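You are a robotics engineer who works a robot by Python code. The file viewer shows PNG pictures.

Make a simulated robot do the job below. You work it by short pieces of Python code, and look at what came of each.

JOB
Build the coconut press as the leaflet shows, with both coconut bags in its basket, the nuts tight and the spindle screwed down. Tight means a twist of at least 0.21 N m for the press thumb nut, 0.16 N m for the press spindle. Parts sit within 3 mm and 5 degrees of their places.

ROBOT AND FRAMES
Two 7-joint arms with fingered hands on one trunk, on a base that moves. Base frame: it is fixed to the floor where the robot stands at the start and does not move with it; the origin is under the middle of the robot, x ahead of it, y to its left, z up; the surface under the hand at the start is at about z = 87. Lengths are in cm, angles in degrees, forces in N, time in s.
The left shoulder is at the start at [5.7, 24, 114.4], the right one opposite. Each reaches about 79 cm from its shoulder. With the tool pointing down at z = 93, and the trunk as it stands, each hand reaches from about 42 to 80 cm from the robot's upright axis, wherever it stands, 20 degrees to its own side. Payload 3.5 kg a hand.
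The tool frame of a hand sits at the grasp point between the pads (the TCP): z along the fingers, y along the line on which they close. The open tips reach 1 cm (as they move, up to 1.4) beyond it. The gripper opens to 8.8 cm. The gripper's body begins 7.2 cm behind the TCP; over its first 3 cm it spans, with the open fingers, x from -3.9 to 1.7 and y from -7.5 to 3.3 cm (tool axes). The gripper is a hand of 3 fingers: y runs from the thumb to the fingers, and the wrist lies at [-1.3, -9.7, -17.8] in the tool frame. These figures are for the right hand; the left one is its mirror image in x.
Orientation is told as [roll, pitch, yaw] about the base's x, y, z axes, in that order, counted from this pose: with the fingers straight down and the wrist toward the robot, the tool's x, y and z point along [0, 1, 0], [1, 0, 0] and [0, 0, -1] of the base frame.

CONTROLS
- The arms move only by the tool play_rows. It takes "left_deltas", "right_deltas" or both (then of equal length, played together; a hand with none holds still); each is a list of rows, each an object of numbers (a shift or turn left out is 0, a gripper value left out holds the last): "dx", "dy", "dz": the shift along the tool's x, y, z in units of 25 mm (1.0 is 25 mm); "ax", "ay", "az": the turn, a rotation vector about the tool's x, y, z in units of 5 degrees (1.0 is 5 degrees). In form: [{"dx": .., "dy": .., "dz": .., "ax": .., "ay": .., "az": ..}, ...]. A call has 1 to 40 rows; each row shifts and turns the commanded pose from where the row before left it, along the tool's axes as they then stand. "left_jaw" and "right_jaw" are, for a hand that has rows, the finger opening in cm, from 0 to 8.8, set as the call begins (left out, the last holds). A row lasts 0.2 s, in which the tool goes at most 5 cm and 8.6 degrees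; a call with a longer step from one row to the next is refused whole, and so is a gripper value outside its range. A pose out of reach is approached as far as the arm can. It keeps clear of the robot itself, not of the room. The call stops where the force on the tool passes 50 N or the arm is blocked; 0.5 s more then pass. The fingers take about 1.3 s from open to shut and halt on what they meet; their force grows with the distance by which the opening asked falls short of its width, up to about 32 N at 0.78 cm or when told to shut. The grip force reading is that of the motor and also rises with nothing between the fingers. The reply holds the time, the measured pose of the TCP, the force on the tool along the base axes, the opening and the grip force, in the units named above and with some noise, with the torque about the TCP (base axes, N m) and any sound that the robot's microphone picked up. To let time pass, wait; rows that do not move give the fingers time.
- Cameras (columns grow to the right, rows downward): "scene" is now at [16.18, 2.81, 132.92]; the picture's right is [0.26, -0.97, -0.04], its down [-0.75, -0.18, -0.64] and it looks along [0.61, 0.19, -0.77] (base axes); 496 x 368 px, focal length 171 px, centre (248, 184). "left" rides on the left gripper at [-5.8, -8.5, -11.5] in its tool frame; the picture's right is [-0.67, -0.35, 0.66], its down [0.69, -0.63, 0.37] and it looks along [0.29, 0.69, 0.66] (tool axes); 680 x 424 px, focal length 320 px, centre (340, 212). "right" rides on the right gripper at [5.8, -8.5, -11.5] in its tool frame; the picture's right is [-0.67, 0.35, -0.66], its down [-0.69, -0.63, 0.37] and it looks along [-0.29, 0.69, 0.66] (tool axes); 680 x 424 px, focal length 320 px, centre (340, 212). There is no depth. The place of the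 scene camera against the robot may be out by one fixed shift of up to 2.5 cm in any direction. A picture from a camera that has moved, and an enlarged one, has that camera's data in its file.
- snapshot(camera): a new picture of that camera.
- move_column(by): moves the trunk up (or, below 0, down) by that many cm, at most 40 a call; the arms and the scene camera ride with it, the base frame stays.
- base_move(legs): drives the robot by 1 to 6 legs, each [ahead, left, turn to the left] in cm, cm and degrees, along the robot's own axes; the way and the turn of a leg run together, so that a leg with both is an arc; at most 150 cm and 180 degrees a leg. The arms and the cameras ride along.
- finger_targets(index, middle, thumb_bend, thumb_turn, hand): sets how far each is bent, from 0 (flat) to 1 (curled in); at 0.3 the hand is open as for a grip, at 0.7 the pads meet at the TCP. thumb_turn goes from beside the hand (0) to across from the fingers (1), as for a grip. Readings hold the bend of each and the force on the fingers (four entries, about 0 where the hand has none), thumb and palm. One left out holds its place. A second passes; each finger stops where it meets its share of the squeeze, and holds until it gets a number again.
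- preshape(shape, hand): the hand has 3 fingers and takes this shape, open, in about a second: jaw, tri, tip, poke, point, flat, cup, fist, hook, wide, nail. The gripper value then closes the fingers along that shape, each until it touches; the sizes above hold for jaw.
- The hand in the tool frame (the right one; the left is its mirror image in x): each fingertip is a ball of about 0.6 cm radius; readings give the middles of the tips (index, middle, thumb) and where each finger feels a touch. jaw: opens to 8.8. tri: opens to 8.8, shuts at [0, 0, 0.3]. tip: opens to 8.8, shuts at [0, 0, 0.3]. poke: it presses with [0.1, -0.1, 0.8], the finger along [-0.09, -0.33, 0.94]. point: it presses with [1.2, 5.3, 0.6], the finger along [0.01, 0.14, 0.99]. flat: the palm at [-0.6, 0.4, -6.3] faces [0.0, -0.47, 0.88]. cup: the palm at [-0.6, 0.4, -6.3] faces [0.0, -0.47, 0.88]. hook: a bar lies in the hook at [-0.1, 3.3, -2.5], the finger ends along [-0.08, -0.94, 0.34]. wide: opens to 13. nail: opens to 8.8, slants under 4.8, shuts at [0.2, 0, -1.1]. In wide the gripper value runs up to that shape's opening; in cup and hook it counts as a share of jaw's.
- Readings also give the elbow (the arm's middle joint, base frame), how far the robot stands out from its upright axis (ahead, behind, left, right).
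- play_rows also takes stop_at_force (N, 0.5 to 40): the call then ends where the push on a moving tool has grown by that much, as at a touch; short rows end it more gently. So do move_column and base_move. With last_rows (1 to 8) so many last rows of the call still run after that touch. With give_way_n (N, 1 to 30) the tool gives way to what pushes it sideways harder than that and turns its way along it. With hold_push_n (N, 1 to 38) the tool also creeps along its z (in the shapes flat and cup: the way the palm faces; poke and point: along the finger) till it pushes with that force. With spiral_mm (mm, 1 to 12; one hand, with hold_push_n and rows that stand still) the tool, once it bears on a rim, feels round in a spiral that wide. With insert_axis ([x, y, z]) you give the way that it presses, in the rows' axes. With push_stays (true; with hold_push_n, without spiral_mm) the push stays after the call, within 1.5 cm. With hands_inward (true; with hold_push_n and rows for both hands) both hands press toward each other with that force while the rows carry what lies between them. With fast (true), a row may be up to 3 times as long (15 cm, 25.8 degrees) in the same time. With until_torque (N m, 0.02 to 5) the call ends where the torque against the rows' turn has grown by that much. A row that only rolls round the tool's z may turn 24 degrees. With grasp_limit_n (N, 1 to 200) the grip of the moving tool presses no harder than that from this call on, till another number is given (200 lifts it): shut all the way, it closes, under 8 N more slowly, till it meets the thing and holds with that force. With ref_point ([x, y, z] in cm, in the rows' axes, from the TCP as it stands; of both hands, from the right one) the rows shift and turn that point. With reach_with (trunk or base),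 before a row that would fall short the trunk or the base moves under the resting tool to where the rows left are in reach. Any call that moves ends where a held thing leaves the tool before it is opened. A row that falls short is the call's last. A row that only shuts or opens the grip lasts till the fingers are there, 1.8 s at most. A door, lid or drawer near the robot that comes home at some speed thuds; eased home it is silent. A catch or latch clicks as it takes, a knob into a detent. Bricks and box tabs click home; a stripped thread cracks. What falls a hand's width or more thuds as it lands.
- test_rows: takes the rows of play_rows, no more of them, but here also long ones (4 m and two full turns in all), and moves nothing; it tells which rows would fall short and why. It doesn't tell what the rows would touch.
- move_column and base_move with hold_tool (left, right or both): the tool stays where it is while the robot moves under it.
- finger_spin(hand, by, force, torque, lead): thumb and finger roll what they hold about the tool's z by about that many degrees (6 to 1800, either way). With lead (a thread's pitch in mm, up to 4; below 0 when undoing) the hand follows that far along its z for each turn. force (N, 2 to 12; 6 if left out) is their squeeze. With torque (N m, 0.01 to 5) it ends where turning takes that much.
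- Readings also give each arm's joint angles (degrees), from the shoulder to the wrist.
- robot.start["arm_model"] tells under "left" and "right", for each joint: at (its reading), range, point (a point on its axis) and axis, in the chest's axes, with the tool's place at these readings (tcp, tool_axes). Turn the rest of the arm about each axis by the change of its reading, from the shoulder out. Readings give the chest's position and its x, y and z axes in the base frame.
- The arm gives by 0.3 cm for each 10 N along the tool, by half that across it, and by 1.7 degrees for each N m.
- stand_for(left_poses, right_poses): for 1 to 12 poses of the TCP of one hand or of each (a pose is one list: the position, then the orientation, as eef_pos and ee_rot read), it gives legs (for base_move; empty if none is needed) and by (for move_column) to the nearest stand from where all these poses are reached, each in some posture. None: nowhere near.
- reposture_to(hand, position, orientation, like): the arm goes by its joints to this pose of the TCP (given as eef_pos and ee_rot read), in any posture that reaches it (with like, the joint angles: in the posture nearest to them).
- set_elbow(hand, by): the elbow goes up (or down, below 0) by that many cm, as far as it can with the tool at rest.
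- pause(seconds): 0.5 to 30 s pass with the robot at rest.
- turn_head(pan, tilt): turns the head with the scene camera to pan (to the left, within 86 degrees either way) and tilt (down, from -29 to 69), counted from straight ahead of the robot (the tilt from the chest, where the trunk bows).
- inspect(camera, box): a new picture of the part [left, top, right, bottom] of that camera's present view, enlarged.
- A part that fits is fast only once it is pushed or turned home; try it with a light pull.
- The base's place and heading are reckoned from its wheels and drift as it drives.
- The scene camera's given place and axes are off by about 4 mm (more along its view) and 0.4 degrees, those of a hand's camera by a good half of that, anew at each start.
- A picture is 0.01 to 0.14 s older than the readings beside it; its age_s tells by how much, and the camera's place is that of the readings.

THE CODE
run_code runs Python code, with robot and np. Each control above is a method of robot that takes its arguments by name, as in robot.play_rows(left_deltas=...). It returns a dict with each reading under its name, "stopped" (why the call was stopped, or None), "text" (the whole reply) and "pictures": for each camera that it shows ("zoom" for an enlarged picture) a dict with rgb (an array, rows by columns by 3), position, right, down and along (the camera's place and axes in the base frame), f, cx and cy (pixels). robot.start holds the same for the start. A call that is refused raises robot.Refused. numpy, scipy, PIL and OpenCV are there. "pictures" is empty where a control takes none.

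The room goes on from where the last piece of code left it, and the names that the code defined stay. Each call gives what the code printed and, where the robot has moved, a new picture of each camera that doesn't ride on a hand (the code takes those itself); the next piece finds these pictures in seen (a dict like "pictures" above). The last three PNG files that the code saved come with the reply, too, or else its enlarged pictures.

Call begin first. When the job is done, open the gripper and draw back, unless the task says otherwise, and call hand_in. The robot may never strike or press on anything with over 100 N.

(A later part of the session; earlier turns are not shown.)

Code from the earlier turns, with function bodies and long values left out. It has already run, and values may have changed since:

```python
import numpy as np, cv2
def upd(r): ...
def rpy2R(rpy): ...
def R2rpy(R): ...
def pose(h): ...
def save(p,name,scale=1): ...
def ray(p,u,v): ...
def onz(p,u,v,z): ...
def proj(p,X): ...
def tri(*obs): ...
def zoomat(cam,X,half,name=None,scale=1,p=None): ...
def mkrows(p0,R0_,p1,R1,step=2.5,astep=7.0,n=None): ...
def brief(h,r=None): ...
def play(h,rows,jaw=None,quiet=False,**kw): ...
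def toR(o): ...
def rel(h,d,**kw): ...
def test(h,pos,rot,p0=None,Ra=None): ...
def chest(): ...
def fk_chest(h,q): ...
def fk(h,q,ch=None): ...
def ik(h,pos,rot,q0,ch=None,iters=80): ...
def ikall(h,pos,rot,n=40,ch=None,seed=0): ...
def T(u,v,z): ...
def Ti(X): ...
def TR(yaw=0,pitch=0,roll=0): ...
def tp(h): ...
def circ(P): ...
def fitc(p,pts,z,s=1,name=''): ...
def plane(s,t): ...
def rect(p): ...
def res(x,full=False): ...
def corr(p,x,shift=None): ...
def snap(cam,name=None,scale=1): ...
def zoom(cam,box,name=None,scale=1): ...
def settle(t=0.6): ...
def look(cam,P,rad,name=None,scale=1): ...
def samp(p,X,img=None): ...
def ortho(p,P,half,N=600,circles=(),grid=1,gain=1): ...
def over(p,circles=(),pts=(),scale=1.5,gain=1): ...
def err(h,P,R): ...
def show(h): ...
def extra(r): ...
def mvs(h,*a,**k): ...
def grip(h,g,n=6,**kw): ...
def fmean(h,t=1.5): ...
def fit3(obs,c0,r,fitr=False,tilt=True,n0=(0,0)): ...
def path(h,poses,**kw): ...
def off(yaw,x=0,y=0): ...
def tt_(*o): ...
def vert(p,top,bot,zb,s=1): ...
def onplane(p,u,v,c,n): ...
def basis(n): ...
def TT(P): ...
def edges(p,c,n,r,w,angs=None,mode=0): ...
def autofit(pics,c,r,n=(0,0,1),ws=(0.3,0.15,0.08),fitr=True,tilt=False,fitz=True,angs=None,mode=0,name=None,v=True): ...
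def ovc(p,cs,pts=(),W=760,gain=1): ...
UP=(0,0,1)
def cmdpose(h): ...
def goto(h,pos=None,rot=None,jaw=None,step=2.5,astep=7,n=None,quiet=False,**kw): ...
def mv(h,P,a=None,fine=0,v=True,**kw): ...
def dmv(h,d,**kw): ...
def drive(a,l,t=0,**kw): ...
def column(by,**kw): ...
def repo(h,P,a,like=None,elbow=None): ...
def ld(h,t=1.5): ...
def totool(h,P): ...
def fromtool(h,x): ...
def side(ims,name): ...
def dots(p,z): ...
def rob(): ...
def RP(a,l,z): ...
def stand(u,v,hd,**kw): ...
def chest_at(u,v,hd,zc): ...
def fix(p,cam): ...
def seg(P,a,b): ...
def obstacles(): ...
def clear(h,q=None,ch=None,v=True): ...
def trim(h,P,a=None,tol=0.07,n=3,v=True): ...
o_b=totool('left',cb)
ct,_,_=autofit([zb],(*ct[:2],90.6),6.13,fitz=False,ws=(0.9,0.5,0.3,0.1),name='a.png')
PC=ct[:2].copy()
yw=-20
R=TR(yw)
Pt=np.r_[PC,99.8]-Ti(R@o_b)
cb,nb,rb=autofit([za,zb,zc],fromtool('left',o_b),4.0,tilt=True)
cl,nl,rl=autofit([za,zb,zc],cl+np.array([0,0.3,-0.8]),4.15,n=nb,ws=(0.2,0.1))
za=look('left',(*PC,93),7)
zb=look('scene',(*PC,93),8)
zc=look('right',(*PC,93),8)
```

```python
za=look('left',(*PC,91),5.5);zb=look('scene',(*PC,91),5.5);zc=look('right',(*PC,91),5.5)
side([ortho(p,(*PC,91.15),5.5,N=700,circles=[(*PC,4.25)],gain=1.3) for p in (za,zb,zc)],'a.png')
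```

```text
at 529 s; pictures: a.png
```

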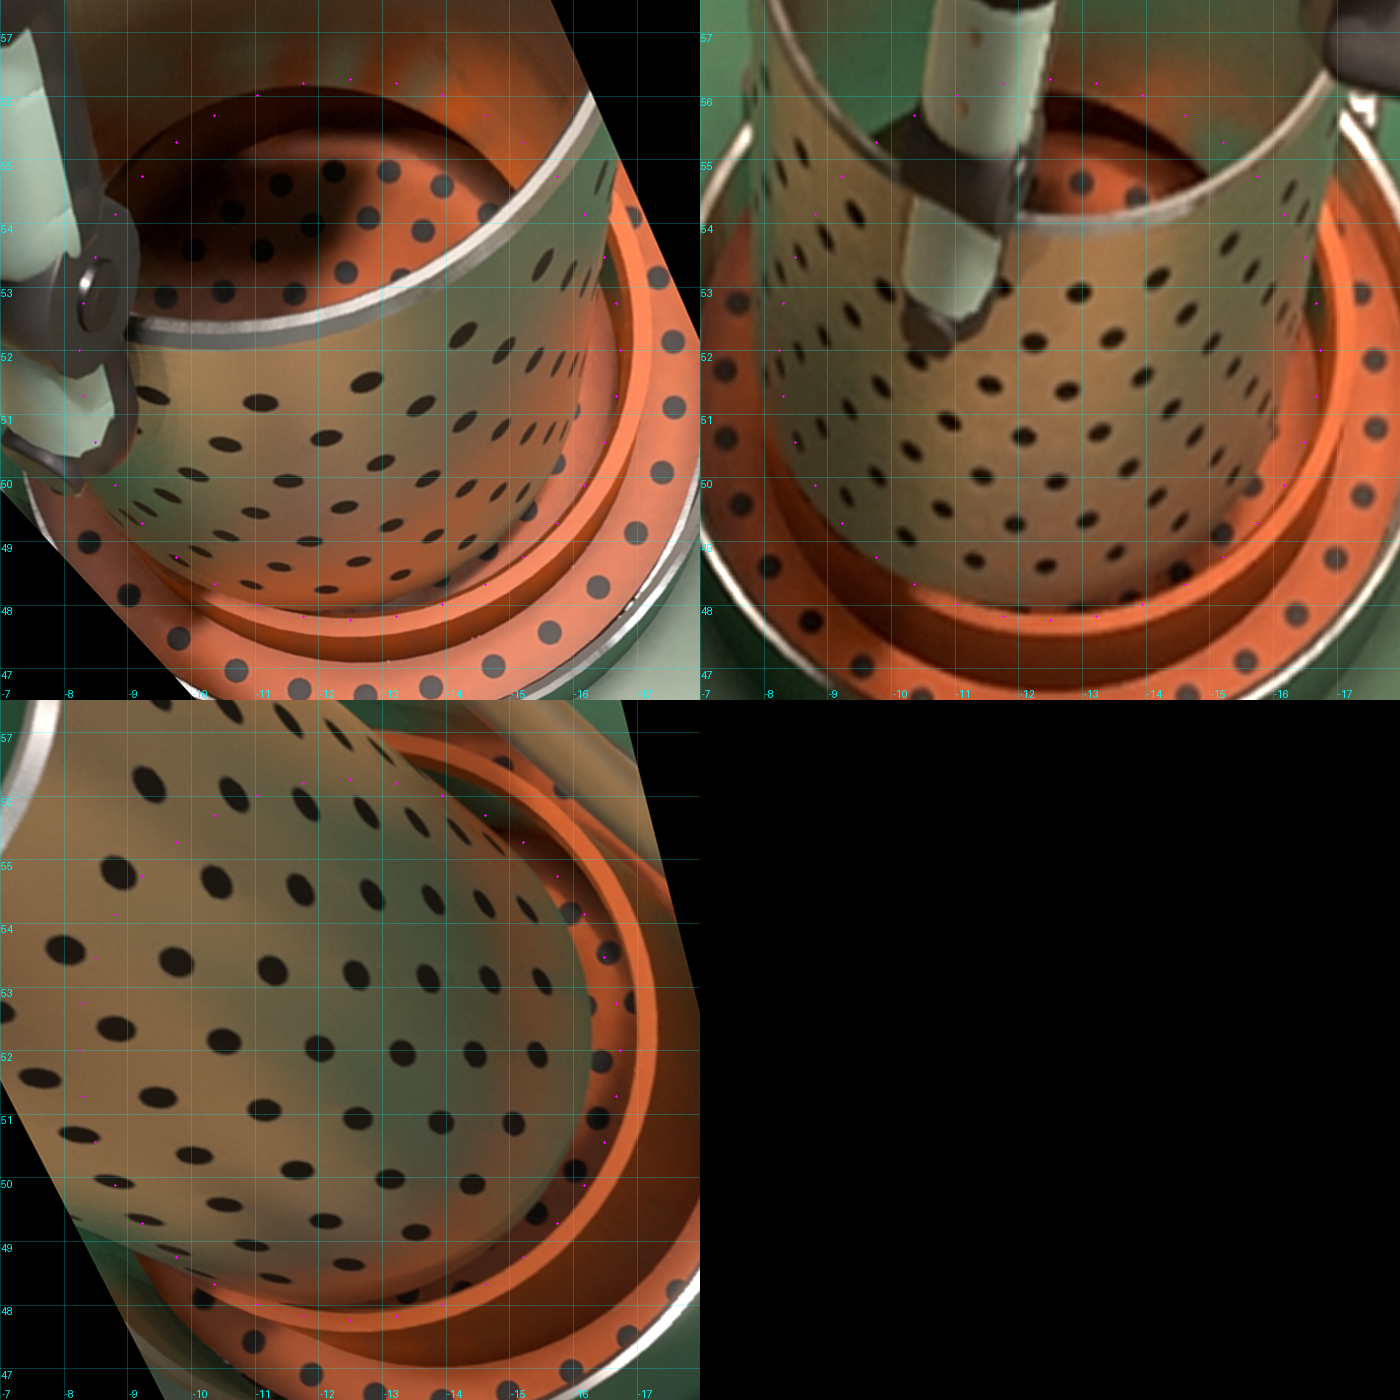

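```python
dmv('left',(0,0,0.35),n=1)
dmv('left',(0.03,-0.45,0),n=1)
za=look('left',(*PC,91),5.5);zb=look('scene',(*PC,91),5.5);zc=look('right',(*PC,91),5.5)
side([ortho(p,(*PC,91.4),5.5,N=500,circles=[(*PC,4.15)],gain=1.3) for p in (za,zb,zc)],'a.png')
dmv('left',(0,0,-2.3),step=0.15,stop_at_force=4.5)
ld('left',0.6)
za=look('left',(*PC,93),7);zc=look('right',(*PC,93),8);side([za,zc],'b.png')
```

```text
t=532.1 left P=[52.02, -12.28, 98.88] rpy=[0.2, -0.1, -20.1] F=[-1.0, -0.1, -2.0] Tq=[-0.01, -0.02, -0.02] gap=8.07 gf=20.5 ff=[9.8, 10.2, 0.1, 0.1, 19.2, 0.0] q=[69, 28, -68, 93, 64, -84, 86] el=[33.0, 20.0, 117.0]
t=533.1 left P=[52.07, -12.69, 98.88] rpy=[0.2, -0.1, -20.1] F=[-0.9, 0.2, -0.8] Tq=[0.02, 0.0, 0.06] gap=8.07 gf=20.1 ff=[9.8, 10.3, 0.0, 0.1, 19.2, 0.0] q=[70, 27, -68, 92, 64, -84, 86] el=[33.0, 19.0, 118.0]
   !! stopped in row 14 (left hand): the force on the tool changed by as much as was asked; the commanded pose now lies on the row's line, as far along as the tool got
t=537.7 left P=[52.18, -12.85, 97.26] rpy=[0.2, -0.2, -20.1] F=[-0.3, -0.4, 0.1] Tq=[-0.0, -0.01, -0.02] gap=8.06 gf=20.0 ff=[9.5, 9.8, 0.0, 0.1, 19.0, 0.0] q=[68, 26, -69, 91, 61, -82, 85] el=[33.0, 19.0, 117.0]
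meanF [ 0.07 -0.1  -0.44] Tq [-0.06  0.03 -0.01] ff [9.4, 9.8, 0.1, 0.1, 19.1, 0.1] touch [[-0.51, 4.41, -0.32], [0.98, 4.2, 0.41], [-0.06, -4.16, -0.28]]
at 538 s; pictures: scene, a.png, b.png
```

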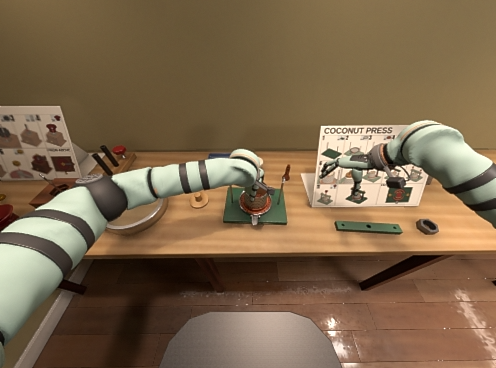

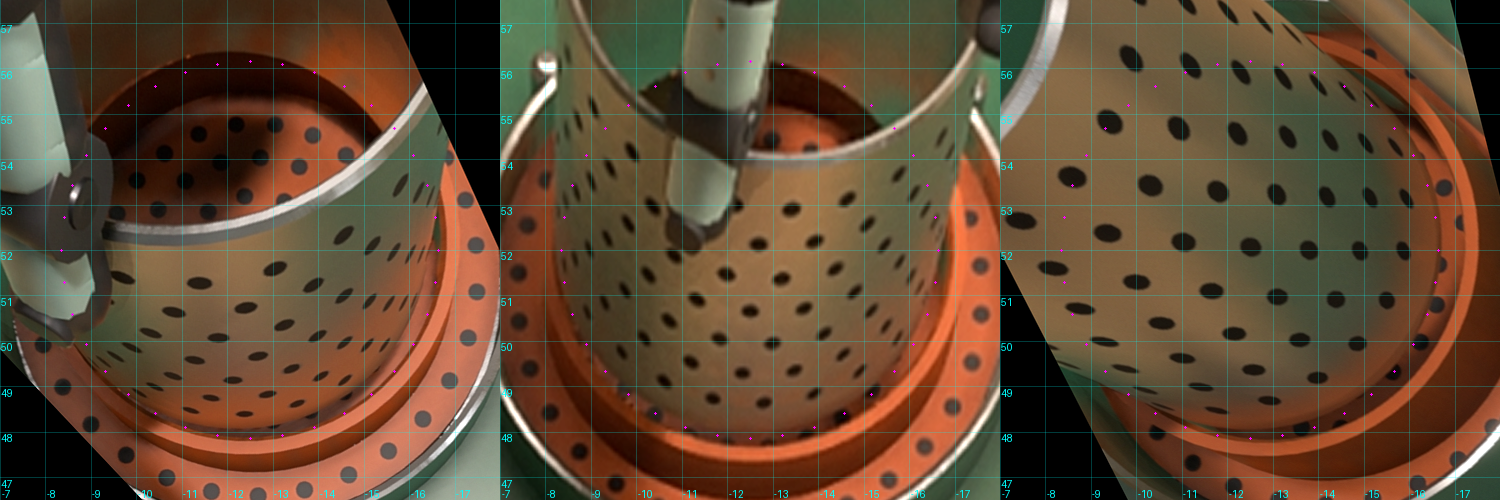

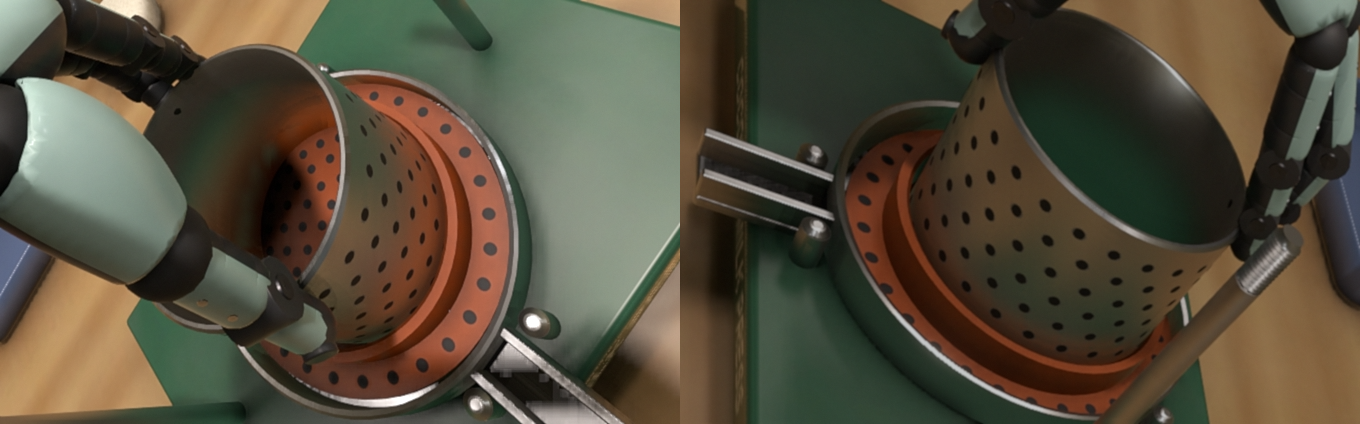

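```python
grip('left',9.7,n=4)
dmv('left',(0,0,4),step=0.8)
mvs('left',(54,-8,110),(-10,0,0))
za=look('left',(*PC,95),7);zb=look('scene',(*PC,94),8);zc=look('right',(*PC,95),8)
cb,nb,rb=autofit([za,zb,zc],(*PC,97.1),4.0,tilt=True,ws=(0.4,0.2,0.1))
side([ovc(p,[(cb,nb,rb)]) for p in (za,zb,zc)]+[ortho(za,(*PC,97.1),6,N=560,circles=[(*PC,4.0)])],'a.png')
```

```text
t=542.2 left P=[52.18, -12.85, 97.28] rpy=[0.2, -0.1, -20.1] F=[0.6, -0.1, 0.5] Tq=[0.01, -0.01, 0.02] gap=9.73 gf=0.1 ff=[0.1, 0.0, 0.0, 0.1, 0.0, 0.1] q=[68, 26, -69, 91, 61, -82, 85] el=[33.0, 19.0, 117.0]
   tips [[-0.51, 5.39, -0.1], [0.96, 5.42, 0.05], [0.02, -5.55, -0.14]]
t=544.1 left P=[52.04, -12.75, 101.08] rpy=[0.2, -0.1, -20.1] F=[-0.2, 0.5, 0.2] Tq=[0.05, 0.01, 0.01] gap=9.73 gf=0.1 ff=[0.0, 0.0, 0.0, 0.0, 0.1, 0.0] q=[72, 28, -67, 94, 67, -87, 86] el=[34.0, 19.0, 119.0]
t=546.1 left P=[54.06, -7.94, 109.84] rpy=[-0.0, 0.3, -10.1] F=[0.1, -0.3, 0.5] Tq=[-0.01, -0.05, -0.04] gap=9.73 gf=0.0 ff=[0.0, 0.0, 0.0, 0.1, 0.0, 0.0] q=[79, 36, -62, 97, 81, -99, 95] el=[34.0, 22.0, 124.0]
fit c [ 52.08 -12.67  97.35] n [ 0.021 -0.008  1.   ] dia 8.01 inl 176 / 253
at 546 s; pictures: scene, a.png
```

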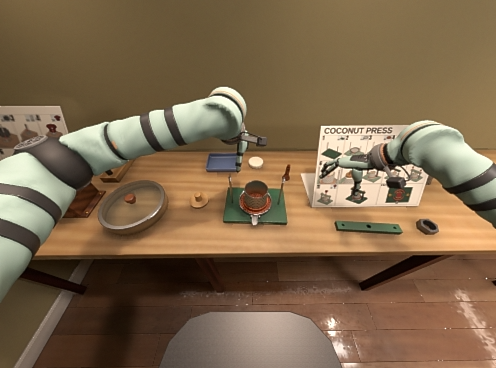

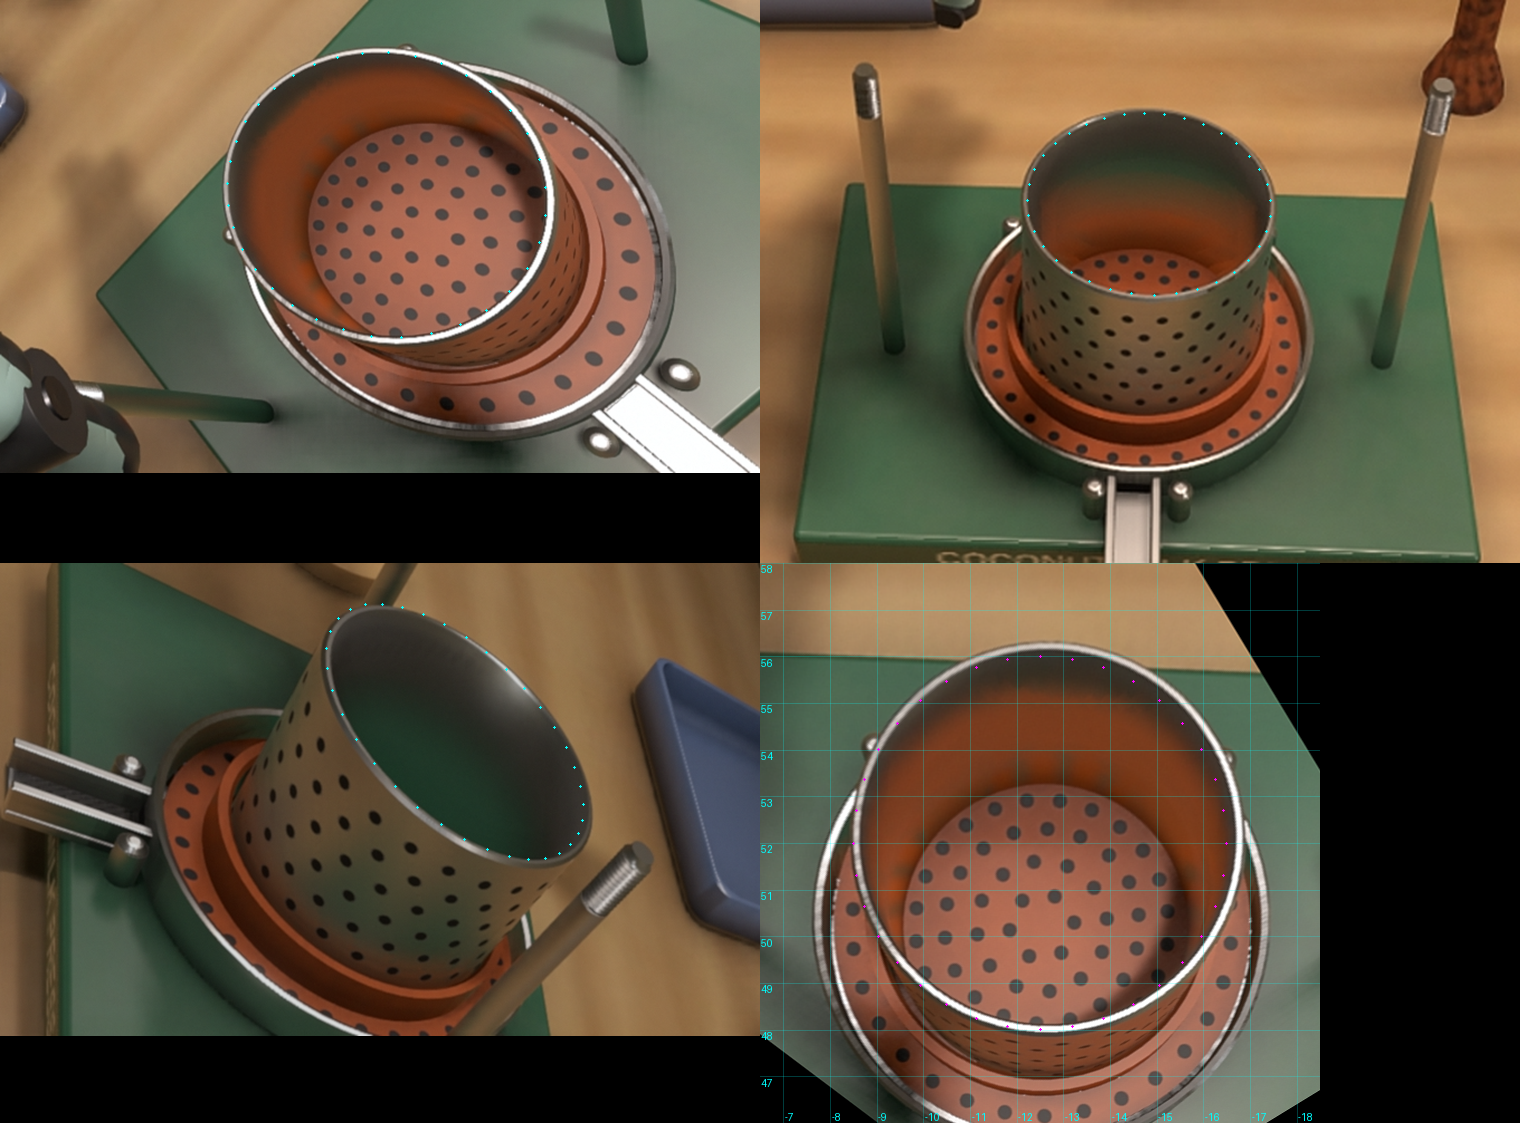

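```python
mvs('right',(44,-38,124),(10,0,0))
mvs('right',RP(40,-32,128),(-10,0,0))
mvs('left',RP(48,18,120),(-10,0,0))
upd(robot.preshape(shape='tri',hand='left'))
for st in [(10,-26,-12,126),(11,-26,-10,126)]:
  for P_,y in [((77,-13.5,88.5),-20),((52,-12.6,98.5),-20)]:
    o=ikall('left',T(*P_),TR(y),ch=chest_at(*st),n=12);print(st,[(x[0],x[1],Ti(x[2]).round(0).tolist()) for x in o[:2]])
stand(10,-26,-12)
upd(robot.turn_head(pan=15,tilt=45))
mvs('left',(72,-7,108),(-20,0,0));clear('left')
za=look('left',(77,-13.5,88.5),5.5);zb=look('scene',(77,-13.5,88.5),5.5)
side([ortho(p,(77,-13.5,88.6),5.5,N=600) for p in (za,zb)],'a.png')
```

```text
t=550.9 right P=[43.79, -38.03, 123.82] rpy=[-0.1, -0.2, 10.0] F=[0.4, -0.8, -0.6] Tq=[-0.02, 0.02, 0.0] gap=8.09 gf=0.0 ff=[0.0, 0.0, 0.0, 0.1, 0.0, 0.0] q=[60, 85, -26, 122, 115, -101, 73] el=[17.0, -61.0, 130.0]
t=552.5 right P=[41.02, -41.84, 127.73] rpy=[0.1, -0.5, -9.9] F=[0.2, -0.3, 0.8] Tq=[0.03, 0.03, 0.0] gap=8.09 gf=0.1 ff=[0.0, 0.0, 0.0, 0.1, 0.0, 0.0] q=[70, 95, -31, 124, 123, -111, 95] el=[13.0, -61.0, 135.0]
t=555.5 left P=[49.28, 8.1, 119.89] rpy=[-0.0, 0.3, -10.1] F=[0.1, -0.5, -0.3] Tq=[-0.02, 0.02, 0.03] gap=9.73 gf=0.0 ff=[0.1, 0.0, 0.0, 0.0, 0.1, 0.1] q=[78, 68, -50, 116, 102, -100, 86] el=[26.0, 36.0, 130.0]
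(10, -26, -12, 126) [(57.0, [62.0, 44.0, -76.0, 59.0, 73.0, -40.0, 42.0], [46.0, 5.0, 117.0]), (39.0, [42.0, 16.0, 1.0, 58.0, 39.0, -70.0, 13.0], [41.0, -3.0, 106.0])]
(10, -26, -12, 126) [(10.0, [8.0, 7.0, 0.0, 134.0, 144.0, 128.0, 135.0], [24.0, -1.0, 97.0]), (10.0, [8.0, 4.0, 2.0, 134.0, 54.0, -129.0, 44.0], [24.0, -3.0, 96.0])]
(11, -26, -10, 126) [(57.0, [61.0, 42.0, -72.0, 59.0, 71.0, -42.0, 42.0], [46.0, 6.0, 117.0]), (39.0, [42.0, 16.0, -4.0, 58.0, 41.0, -70.0, 16.0], [40.0, -1.0, 106.0])]
(11, -26, -10, 126) [(10.0, [8.0, 4.0, -1.0, 134.0, 54.0, -129.0, 45.0], [24.0, -2.0, 96.0]), (10.0, [8.0, 1.0, 1.0, 134.0, 139.0, 130.0, 128.0], [23.0, -4.0, 96.0])]
robot (array([  9.92081397, -26.4201145 ]), -11.9) stop None
t=565.1 left P=[72.06, -7.0, 108.29] rpy=[0.0, 0.1, -20.0] F=[0.2, -1.1, 0.0] Tq=[-0.05, 0.03, 0.01] gap=8.05 gf=0.1 ff=[0.0, 0.0, 0.0, 0.1, 0.1, 0.0] q=[57, 68, -45, 92, 87, -75, 50] el=[41.0, 16.0, 123.0]
   clear [(10.9, 'hand', 'wall'), (14.8, 'wrist', 'wall'), (18.0, 'cam', 'rods'), (18.5, 'fore', 'rods')]
at 565 s; pictures: scene, a.png
```

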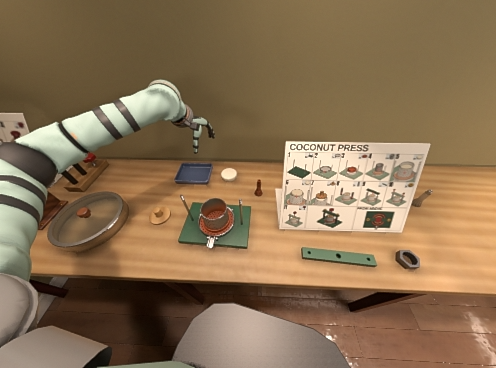

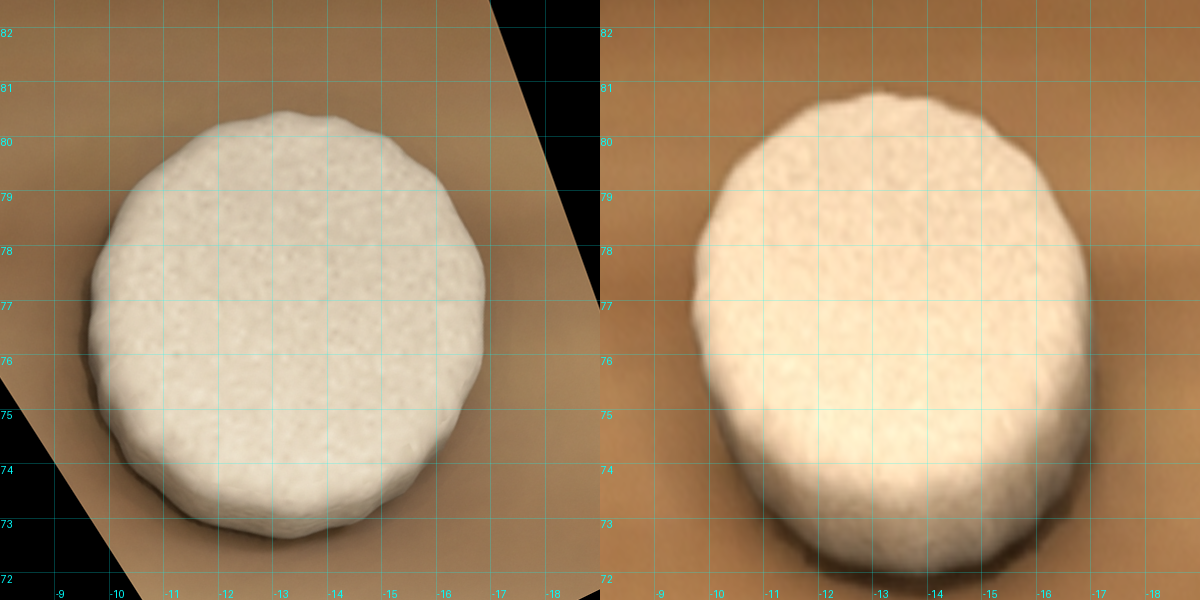

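```python
grip('left',8.8,n=3)
C=np.array([76.55,-13.3]);yw=-20
mvs('left',(*C,93),yw);clear('left')
trim('left',(*C,92),yw,tol=0.12)
mv('left',(*C,88.9),yw,step=0.3,stop_at_force=3);clear('left')
grip('left',0,grasp_limit_n=10,n=6)
ld('left',0.5)
dmv('left',(0,0,2.5),step=0.4)
ld('left',1)
za=look('left',(*C,91),6);zb=look('scene',(*C,91),7);side([ovc(za,[]),ovc(zb,[])],'a.png')
```

```text
t=567.9 left P=[72.05, -7.0, 108.31] rpy=[0.0, 0.1, -20.0] F=[-0.2, -0.8, -0.4] Tq=[-0.01, -0.02, -0.03] gap=8.05 gf=0.1 ff=[0.0, 0.0, 0.1, 0.0, 0.0, 0.1] q=[57, 68, -45, 92, 87, -75, 50] el=[41.0, 16.0, 123.0]
   tips [[-0.8, 4.92, 0.26], [0.78, 5.07, 0.29], [0.01, -4.97, 0.04]]
t=570.2 left P=[76.48, -13.29, 92.94] rpy=[0.0, 0.1, -20.0] F=[0.1, 0.5, 0.1] Tq=[-0.03, -0.05, -0.03] gap=8.05 gf=0.1 ff=[0.0, 0.0, 0.0, 0.0, 0.0, 0.0] q=[54, 45, -51, 67, 68, -58, 41] el=[44.0, 7.0, 115.0]
   clear [(5.6, 'fore', 'rods'), (6.4, 'hand', 'wall'), (10.3, 'wrist', 'wall'), (10.6, 'hand', 'table')]
t=572.4 left P=[76.47, -13.31, 92.06] rpy=[0.0, 0.1, -20.0] F=[-0.6, -0.3, 0.8] Tq=[0.03, 0.01, 0.03] gap=8.05 gf=0.1 ff=[0.0, 0.0, 0.0, 0.0, 0.1, 0.0] q=[53, 44, -51, 66, 67, -57, 40] el=[44.0, 7.0, 114.0]
t=575.5 left P=[76.43, -13.35, 88.87] rpy=[0.0, 0.1, -20.0] F=[-0.4, -0.0, -0.4] Tq=[-0.0, -0.03, -0.01] gap=8.05 gf=0.0 ff=[0.0, 0.0, 0.1, 0.1, 0.1, 0.1] q=[52, 41, -52, 62, 64, -52, 38] el=[44.0, 6.0, 113.0]
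   clear [(2.7, 'fore', 'rods'), (6.4, 'hand', 'table'), (6.6, 'hand', 'wall'), (9.7, 'cam', 'cones')]
t=577.3 left P=[76.45, -13.34, 88.87] rpy=[0.0, 0.1, -20.0] F=[1.0, 0.6, 0.3] Tq=[0.0, -0.02, 0.03] gap=6.53 gf=9.9 ff=[5.0, 4.5, 0.0, 0.0, 9.7, 0.0] q=[52, 41, -52, 62, 64, -52, 38] el=[44.0, 6.0, 113.0]
   tips [[-0.8, 4.12, 0.28], [0.75, 4.25, 0.37], [0.08, -3.71, 0.18]]
meanF [0.26 0.7  0.05] Tq [-0.02  0.01  0.01] ff [5.1, 4.6, 0.1, 0.0, 9.9, 0.0] touch [[-0.65, 3.75, 0.26], [0.68, 3.87, 0.28], [-0.02, -3.29, 0.33]]
t=580.1 left P=[76.51, -13.34, 91.5] rpy=[0.0, 0.1, -20.0] F=[0.1, 0.3, -0.9] Tq=[0.03, -0.01, 0.03] gap=6.57 gf=9.8 ff=[5.1, 4.3, 0.1, 0.0, 9.5, 0.0] q=[53, 43, -51, 65, 66, -56, 40] el=[44.0, 7.0, 114.0]
meanF [ 0.01  0.07 -0.71] Tq [-0.01  0.01  0.02] ff [5.2, 4.8, 0.0, 0.0, 10.0, 0.1] touch [[-0.73, 3.65, 0.27], [0.67, 3.84, 0.41], [0.1, -3.38, 0.27]]
at 581 s; pictures: scene, a.png
```

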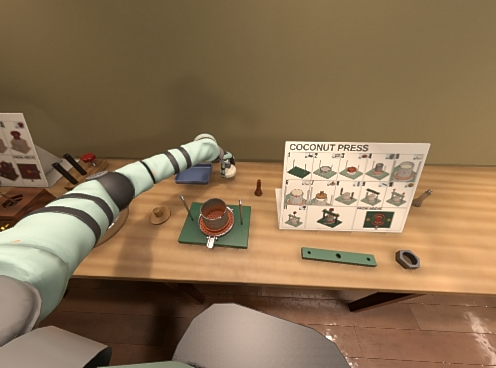

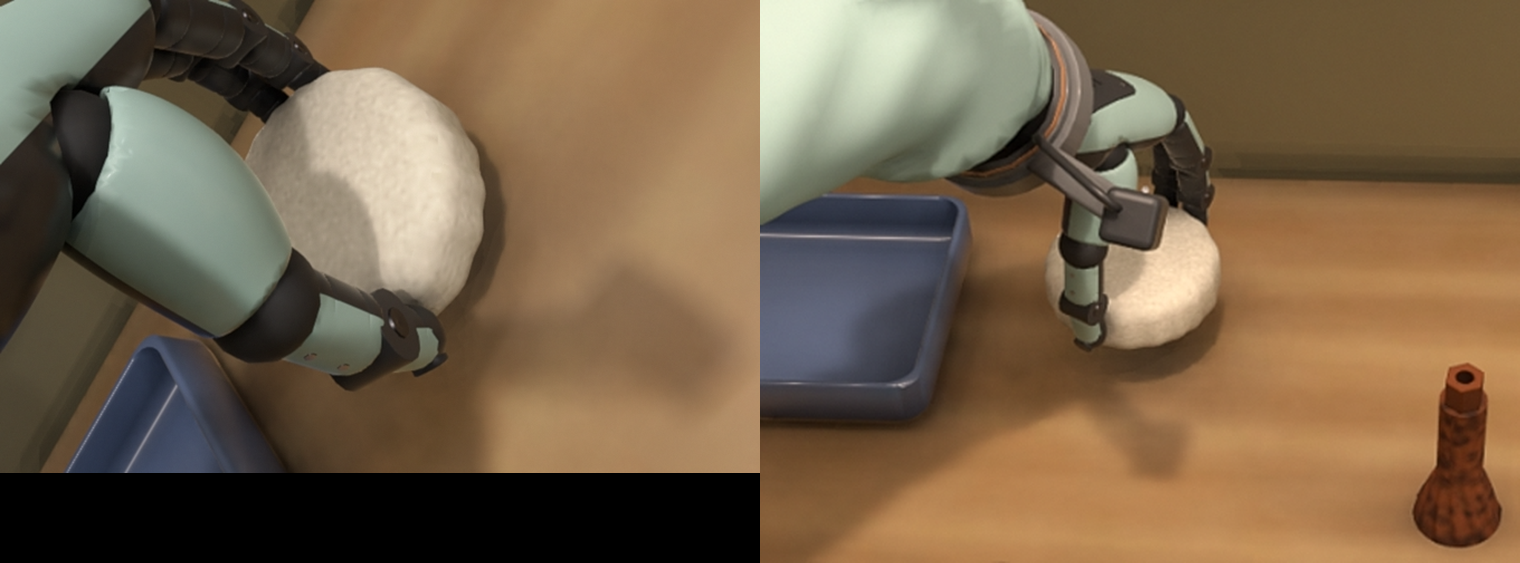

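```python
mvs('left',(*C,110),yw)
mvs('left',(64,-12,112),yw)
stand(1,-10,0)
upd(robot.turn_head(pan=0,tilt=45))
show('left');show('right')
mvs('right',(46,-37,116),(20,0,0))
mvs('right',(47,-36,108),(45,0,0))
zb=look('scene',(*PC,95),8);zc=look('right',(*PC,96),7)
cb,nb,rb=autofit([zb,zc],(*PC,97.3),4.05,ws=(0.8,0.4,0.2,0.1),name='a.png')
```

```text
t=585.7 left P=[76.65, -13.4, 109.84] rpy=[0.0, 0.0, -20.1] F=[0.2, -0.7, -0.7] Tq=[-0.0, 0.02, 0.03] gap=6.7 gf=9.8 ff=[4.9, 4.8, 0.0, 0.0, 9.8, 0.0] q=[66, 54, -46, 78, 85, -81, 49] el=[46.0, 9.0, 123.0]
t=587.9 left P=[63.93, -11.94, 111.86] rpy=[-0.1, 0.1, -20.0] F=[0.2, -0.2, -1.2] Tq=[0.0, -0.02, 0.03] gap=6.7 gf=10.1 ff=[5.0, 4.9, 0.0, 0.0, 9.8, 0.1] q=[60, 72, -45, 114, 89, -86, 72] el=[40.0, 17.0, 125.0]
robot (array([ 0.72288926, -9.72499003]), 0.0) stop None
t=592.1 left P=[50.99, 15.51, 111.86] rpy=[0.0, 0.0, -7.9] F=[1.3, 0.1, -1.6] Tq=[0.01, 0.02, 0.03] gap=6.47 gf=10.0 ff=[4.8, 4.6, 0.0, 0.0, 9.4, 0.0] q=[60, 72, -45, 114, 89, -86, 72] el=[22.0, 39.0, 125.0]
t=592.1 right P=[40.87, -41.39, 127.77] rpy=[-0.2, -0.5, -9.5] F=[-0.0, -0.6, -0.3] Tq=[0.02, 0.05, -0.01] gap=8.09 gf=0.1 ff=[0.1, 0.1, 0.1, 0.0, 0.0, 0.0] q=[69, 95, -31, 124, 122, -111, 94] el=[13.0, -61.0, 135.0]
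t=594.9 right P=[46.1, -37.32, 116.17] rpy=[0.0, 0.0, 19.7] F=[-0.0, 0.2, -0.1] Tq=[-0.02, 0.02, 0.01] gap=8.09 gf=0.0 ff=[0.1, 0.0, 0.0, 0.0, 0.0, 0.0] q=[48, 80, -27, 120, 103, -87, 56] el=[17.0, -61.0, 126.0]
t=596.6 right P=[47.01, -36.3, 107.99] rpy=[-0.1, -0.3, 44.9] F=[-0.4, -0.2, -0.3] Tq=[-0.01, 0.03, 0.0] gap=8.09 gf=0.1 ff=[0.0, 0.1, 0.0, 0.0, 0.1, 0.1] q=[37, 69, -24, 111, 105, -79, 18] el=[17.0, -60.0, 119.0]
fit c [ 51.9  -12.35  97.43] n [0. 0. 1.] dia 8.04 inl 111 / 162
at 597 s; pictures: scene, a.png
```

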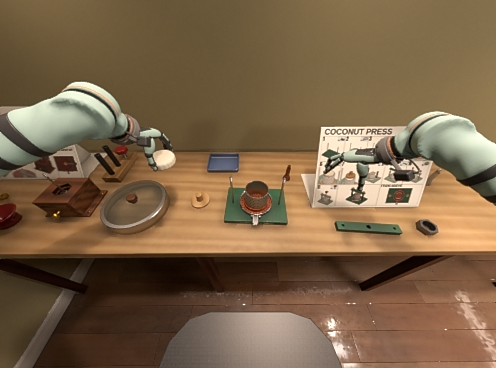

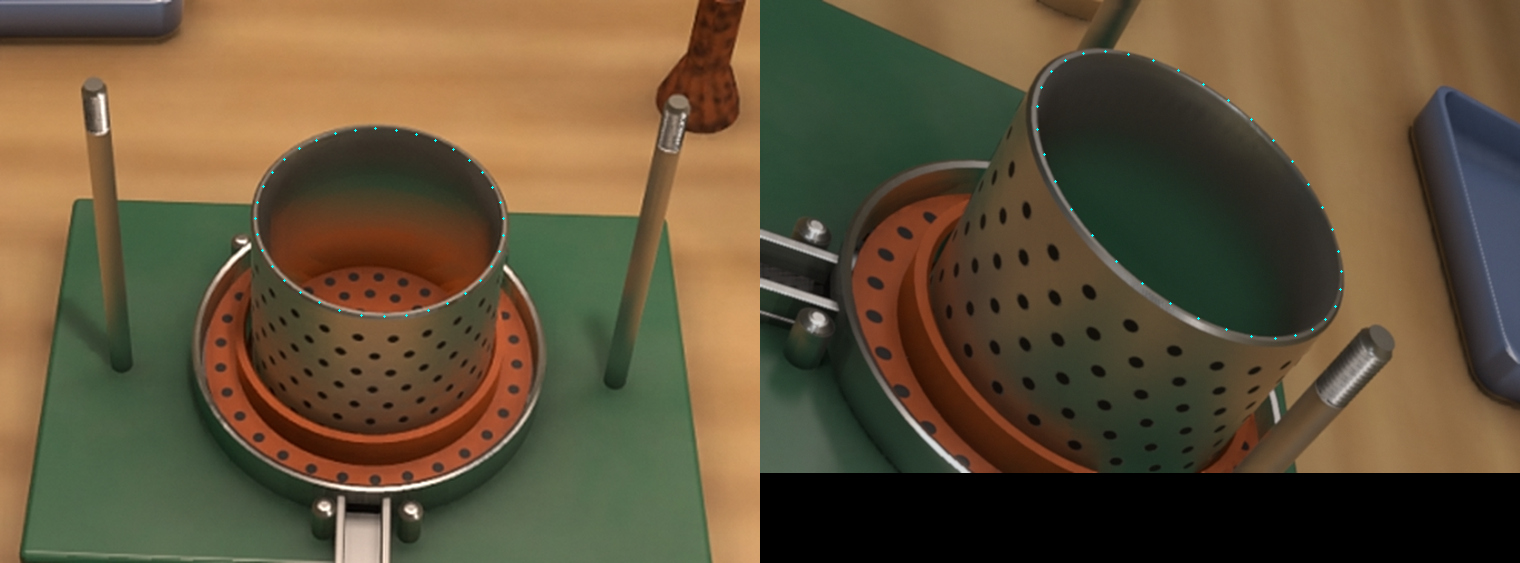

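```python
BC=cb[:2].copy();yw=-20
P=BC-off(yw,y=0.22)
mvs('left',(*P,110),yw)
mvs('left',(*P,100.3),yw,step=1.5);trim('left',(*P,99.9),yw,tol=0.1);clear('left')
za=look('left',(*BC,98),5.5);zb=look('scene',(*BC,98),5.5);zc=look('right',(*BC,98),5.5)
side([ovc(p,[((*BC,97.35),UP,4.0),((*BC,98.5),UP,3.6),((*BC,100.0),UP,3.6)]) for p in (za,zb,zc)],'a.png')
```

```text
t=602.1 left P=[51.33, -12.46, 110.02] rpy=[0.1, 0.1, -20.3] F=[-1.1, -0.0, 0.1] Tq=[0.01, -0.0, 0.01] gap=6.68 gf=10.3 ff=[5.2, 4.6, 0.0, 0.0, 9.7, 0.0] q=[79, 30, -61, 96, 80, -96, 88] el=[34.0, 20.0, 123.0]
t=605.2 left P=[51.58, -12.42, 100.22] rpy=[0.0, 0.1, -20.3] F=[-0.0, -0.6, -0.2] Tq=[-0.01, 0.0, -0.01] gap=6.68 gf=9.6 ff=[5.1, 4.5, 0.0, 0.1, 9.6, 0.0] q=[69, 27, -66, 93, 65, -87, 85] el=[33.0, 19.0, 118.0]
t=608.2 left P=[51.71, -12.3, 99.98] rpy=[0.0, 0.1, -20.3] F=[0.2, 0.2, -0.6] Tq=[0.01, 0.02, -0.01] gap=6.3 gf=10.0 ff=[4.9, 5.0, 0.0, 0.1, 9.8, 0.1] q=[69, 27, -66, 93, 65, -86, 84] el=[33.0, 20.0, 118.0]
   clear [(6.9, 'hand', 'rods'), (7.5, 'wrist', 'rods'), (12.4, 'camarm', 'rods'), (12.7, 'cam', 'rods')]
at 608 s; pictures: scene, a.png
```

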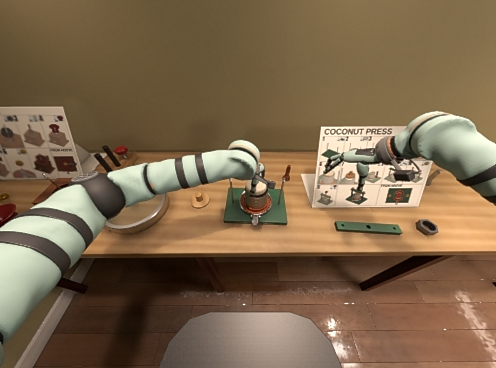

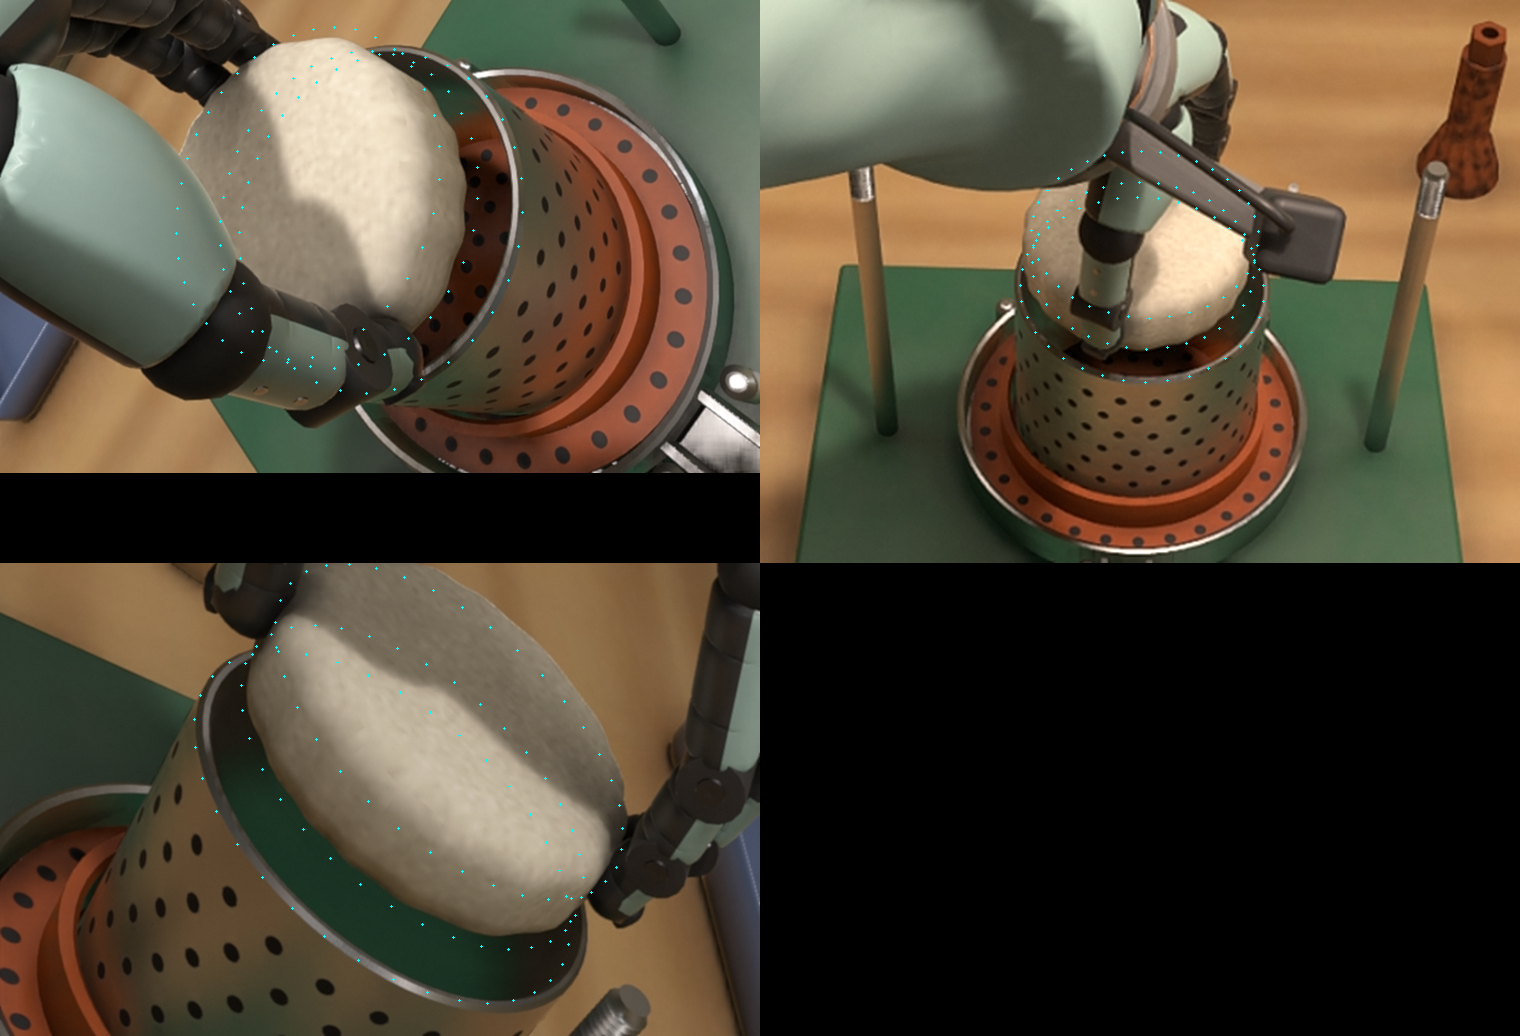

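```python
dmv('left',(0,-0.1,-0.5),n=1)
dmv('left',(0,0,-1.0),step=0.15,stop_at_force=2.5)
ld('left',0.6)
za=look('left',(*BC,97),5.5);zc=look('right',(*BC,97),5.5);side([ovc(p,[]) for p in (za,zc)],'a.png')
```

```text
t=611.3 left P=[51.63, -12.3, 99.64] rpy=[0.0, 0.1, -20.3] F=[-0.4, -0.5, -1.4] Tq=[-0.03, -0.04, 0.04] gap=6.26 gf=9.9 ff=[4.9, 5.1, 0.0, 0.0, 9.8, 0.1] q=[68, 27, -66, 92, 64, -86, 84] el=[33.0, 19.0, 117.0]
t=613.5 left P=[51.66, -12.29, 98.58] rpy=[0.0, 0.1, -20.3] F=[0.5, -0.4, -0.2] Tq=[0.03, -0.01, -0.04] gap=6.26 gf=10.2 ff=[4.9, 5.1, 0.0, 0.0, 9.8, 0.0] q=[67, 26, -66, 92, 63, -85, 84] el=[32.0, 19.0, 117.0]
meanF [ 0.26  0.14 -0.65] Tq [0.04 0.01 0.04] ff [4.9, 5.0, 0.0, 0.0, 9.8, 0.0] touch [[-0.69, 3.69, 0.23], [0.71, 3.76, 0.47], [-0.02, -3.3, 0.16]]
at 614 s; pictures: scene, a.png
```

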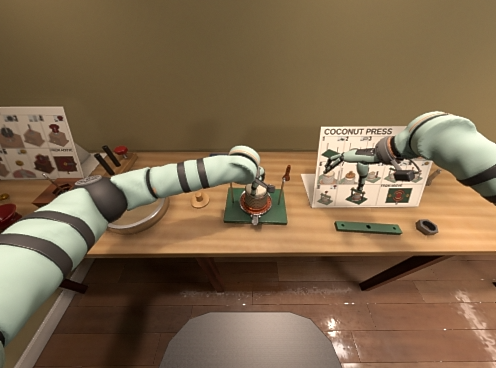

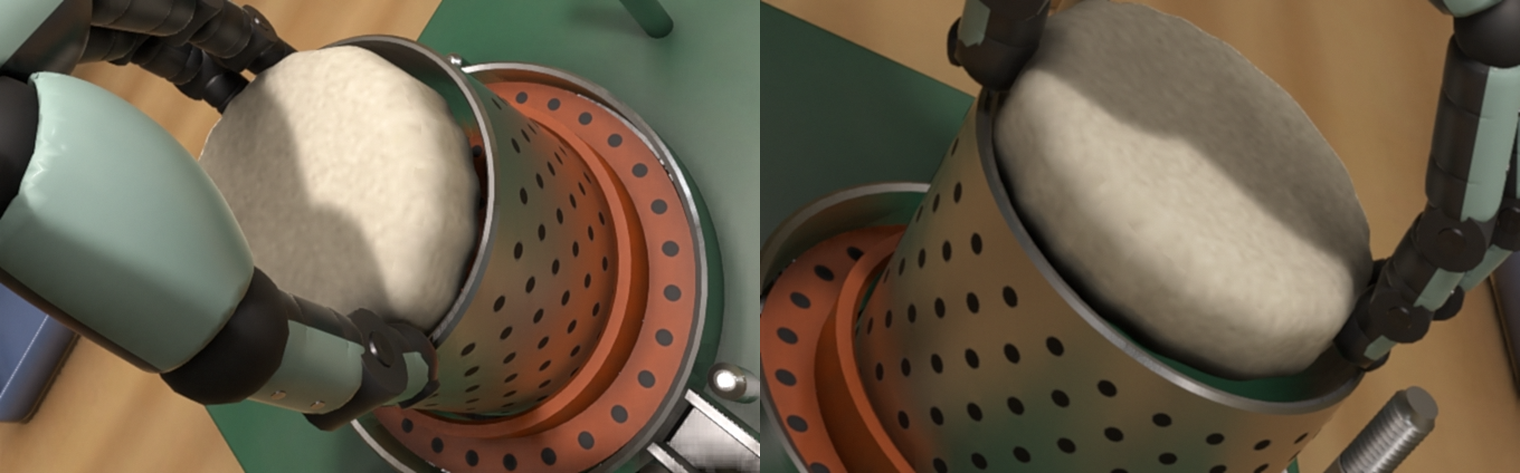

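```python
dmv('left',(0.08,-0.13,-0.08),n=1)
r=grip('left',8.8,n=4)
dmv('left',(0,0,3),step=1)
mvs('left',(57,-7.5,108),(-10,0,0))
za=look('left',(*BC,94),6);zb=look('scene',(*BC,95),7)
side([ovc(za,[]),ovc(zb,[]),ortho(za,(*BC,92.2),6,N=560,circles=[(*BC,3.65)])],'a.png')
```

```text
t=617.1 left P=[51.55, -12.38, 98.49] rpy=[0.0, 0.1, -20.3] F=[-0.1, -0.6, -0.3] Tq=[0.0, 0.01, 0.02] gap=6.26 gf=10.1 ff=[4.9, 5.1, 0.0, 0.1, 9.8, 0.1] q=[67, 26, -66, 91, 62, -84, 84] el=[32.0, 19.0, 117.0]
t=623.0 left P=[51.66, -12.49, 98.49] rpy=[0.0, 0.1, -20.3] F=[0.6, 0.5, -0.4] Tq=[-0.04, -0.02, -0.01] gap=8.0 gf=0.0 ff=[0.0, 0.0, 0.1, 0.1, 0.1, 0.0] q=[68, 26, -66, 91, 62, -84, 84] el=[32.0, 19.0, 117.0]
   tips [[-0.73, 4.91, 0.21], [0.65, 5.02, 0.31], [0.07, -5.09, 0.11]]
t=624.4 left P=[51.74, -12.45, 101.48] rpy=[0.0, 0.1, -20.3] F=[-0.5, -1.2, -0.6] Tq=[0.02, -0.03, 0.0] gap=8.0 gf=0.0 ff=[0.0, 0.1, 0.0, 0.0, 0.0, 0.0] q=[70, 27, -65, 93, 67, -88, 85] el=[33.0, 19.0, 118.0]
t=626.2 left P=[56.87, -7.49, 108.3] rpy=[-0.1, 0.1, -10.3] F=[-0.8, 0.1, -0.7] Tq=[0.01, -0.03, 0.0] gap=8.0 gf=0.1 ff=[0.0, 0.1, 0.0, 0.0, 0.0, 0.1] q=[76, 32, -59, 88, 76, -94, 86] el=[34.0, 21.0, 122.0]
at 626 s; pictures: scene, a.png
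```

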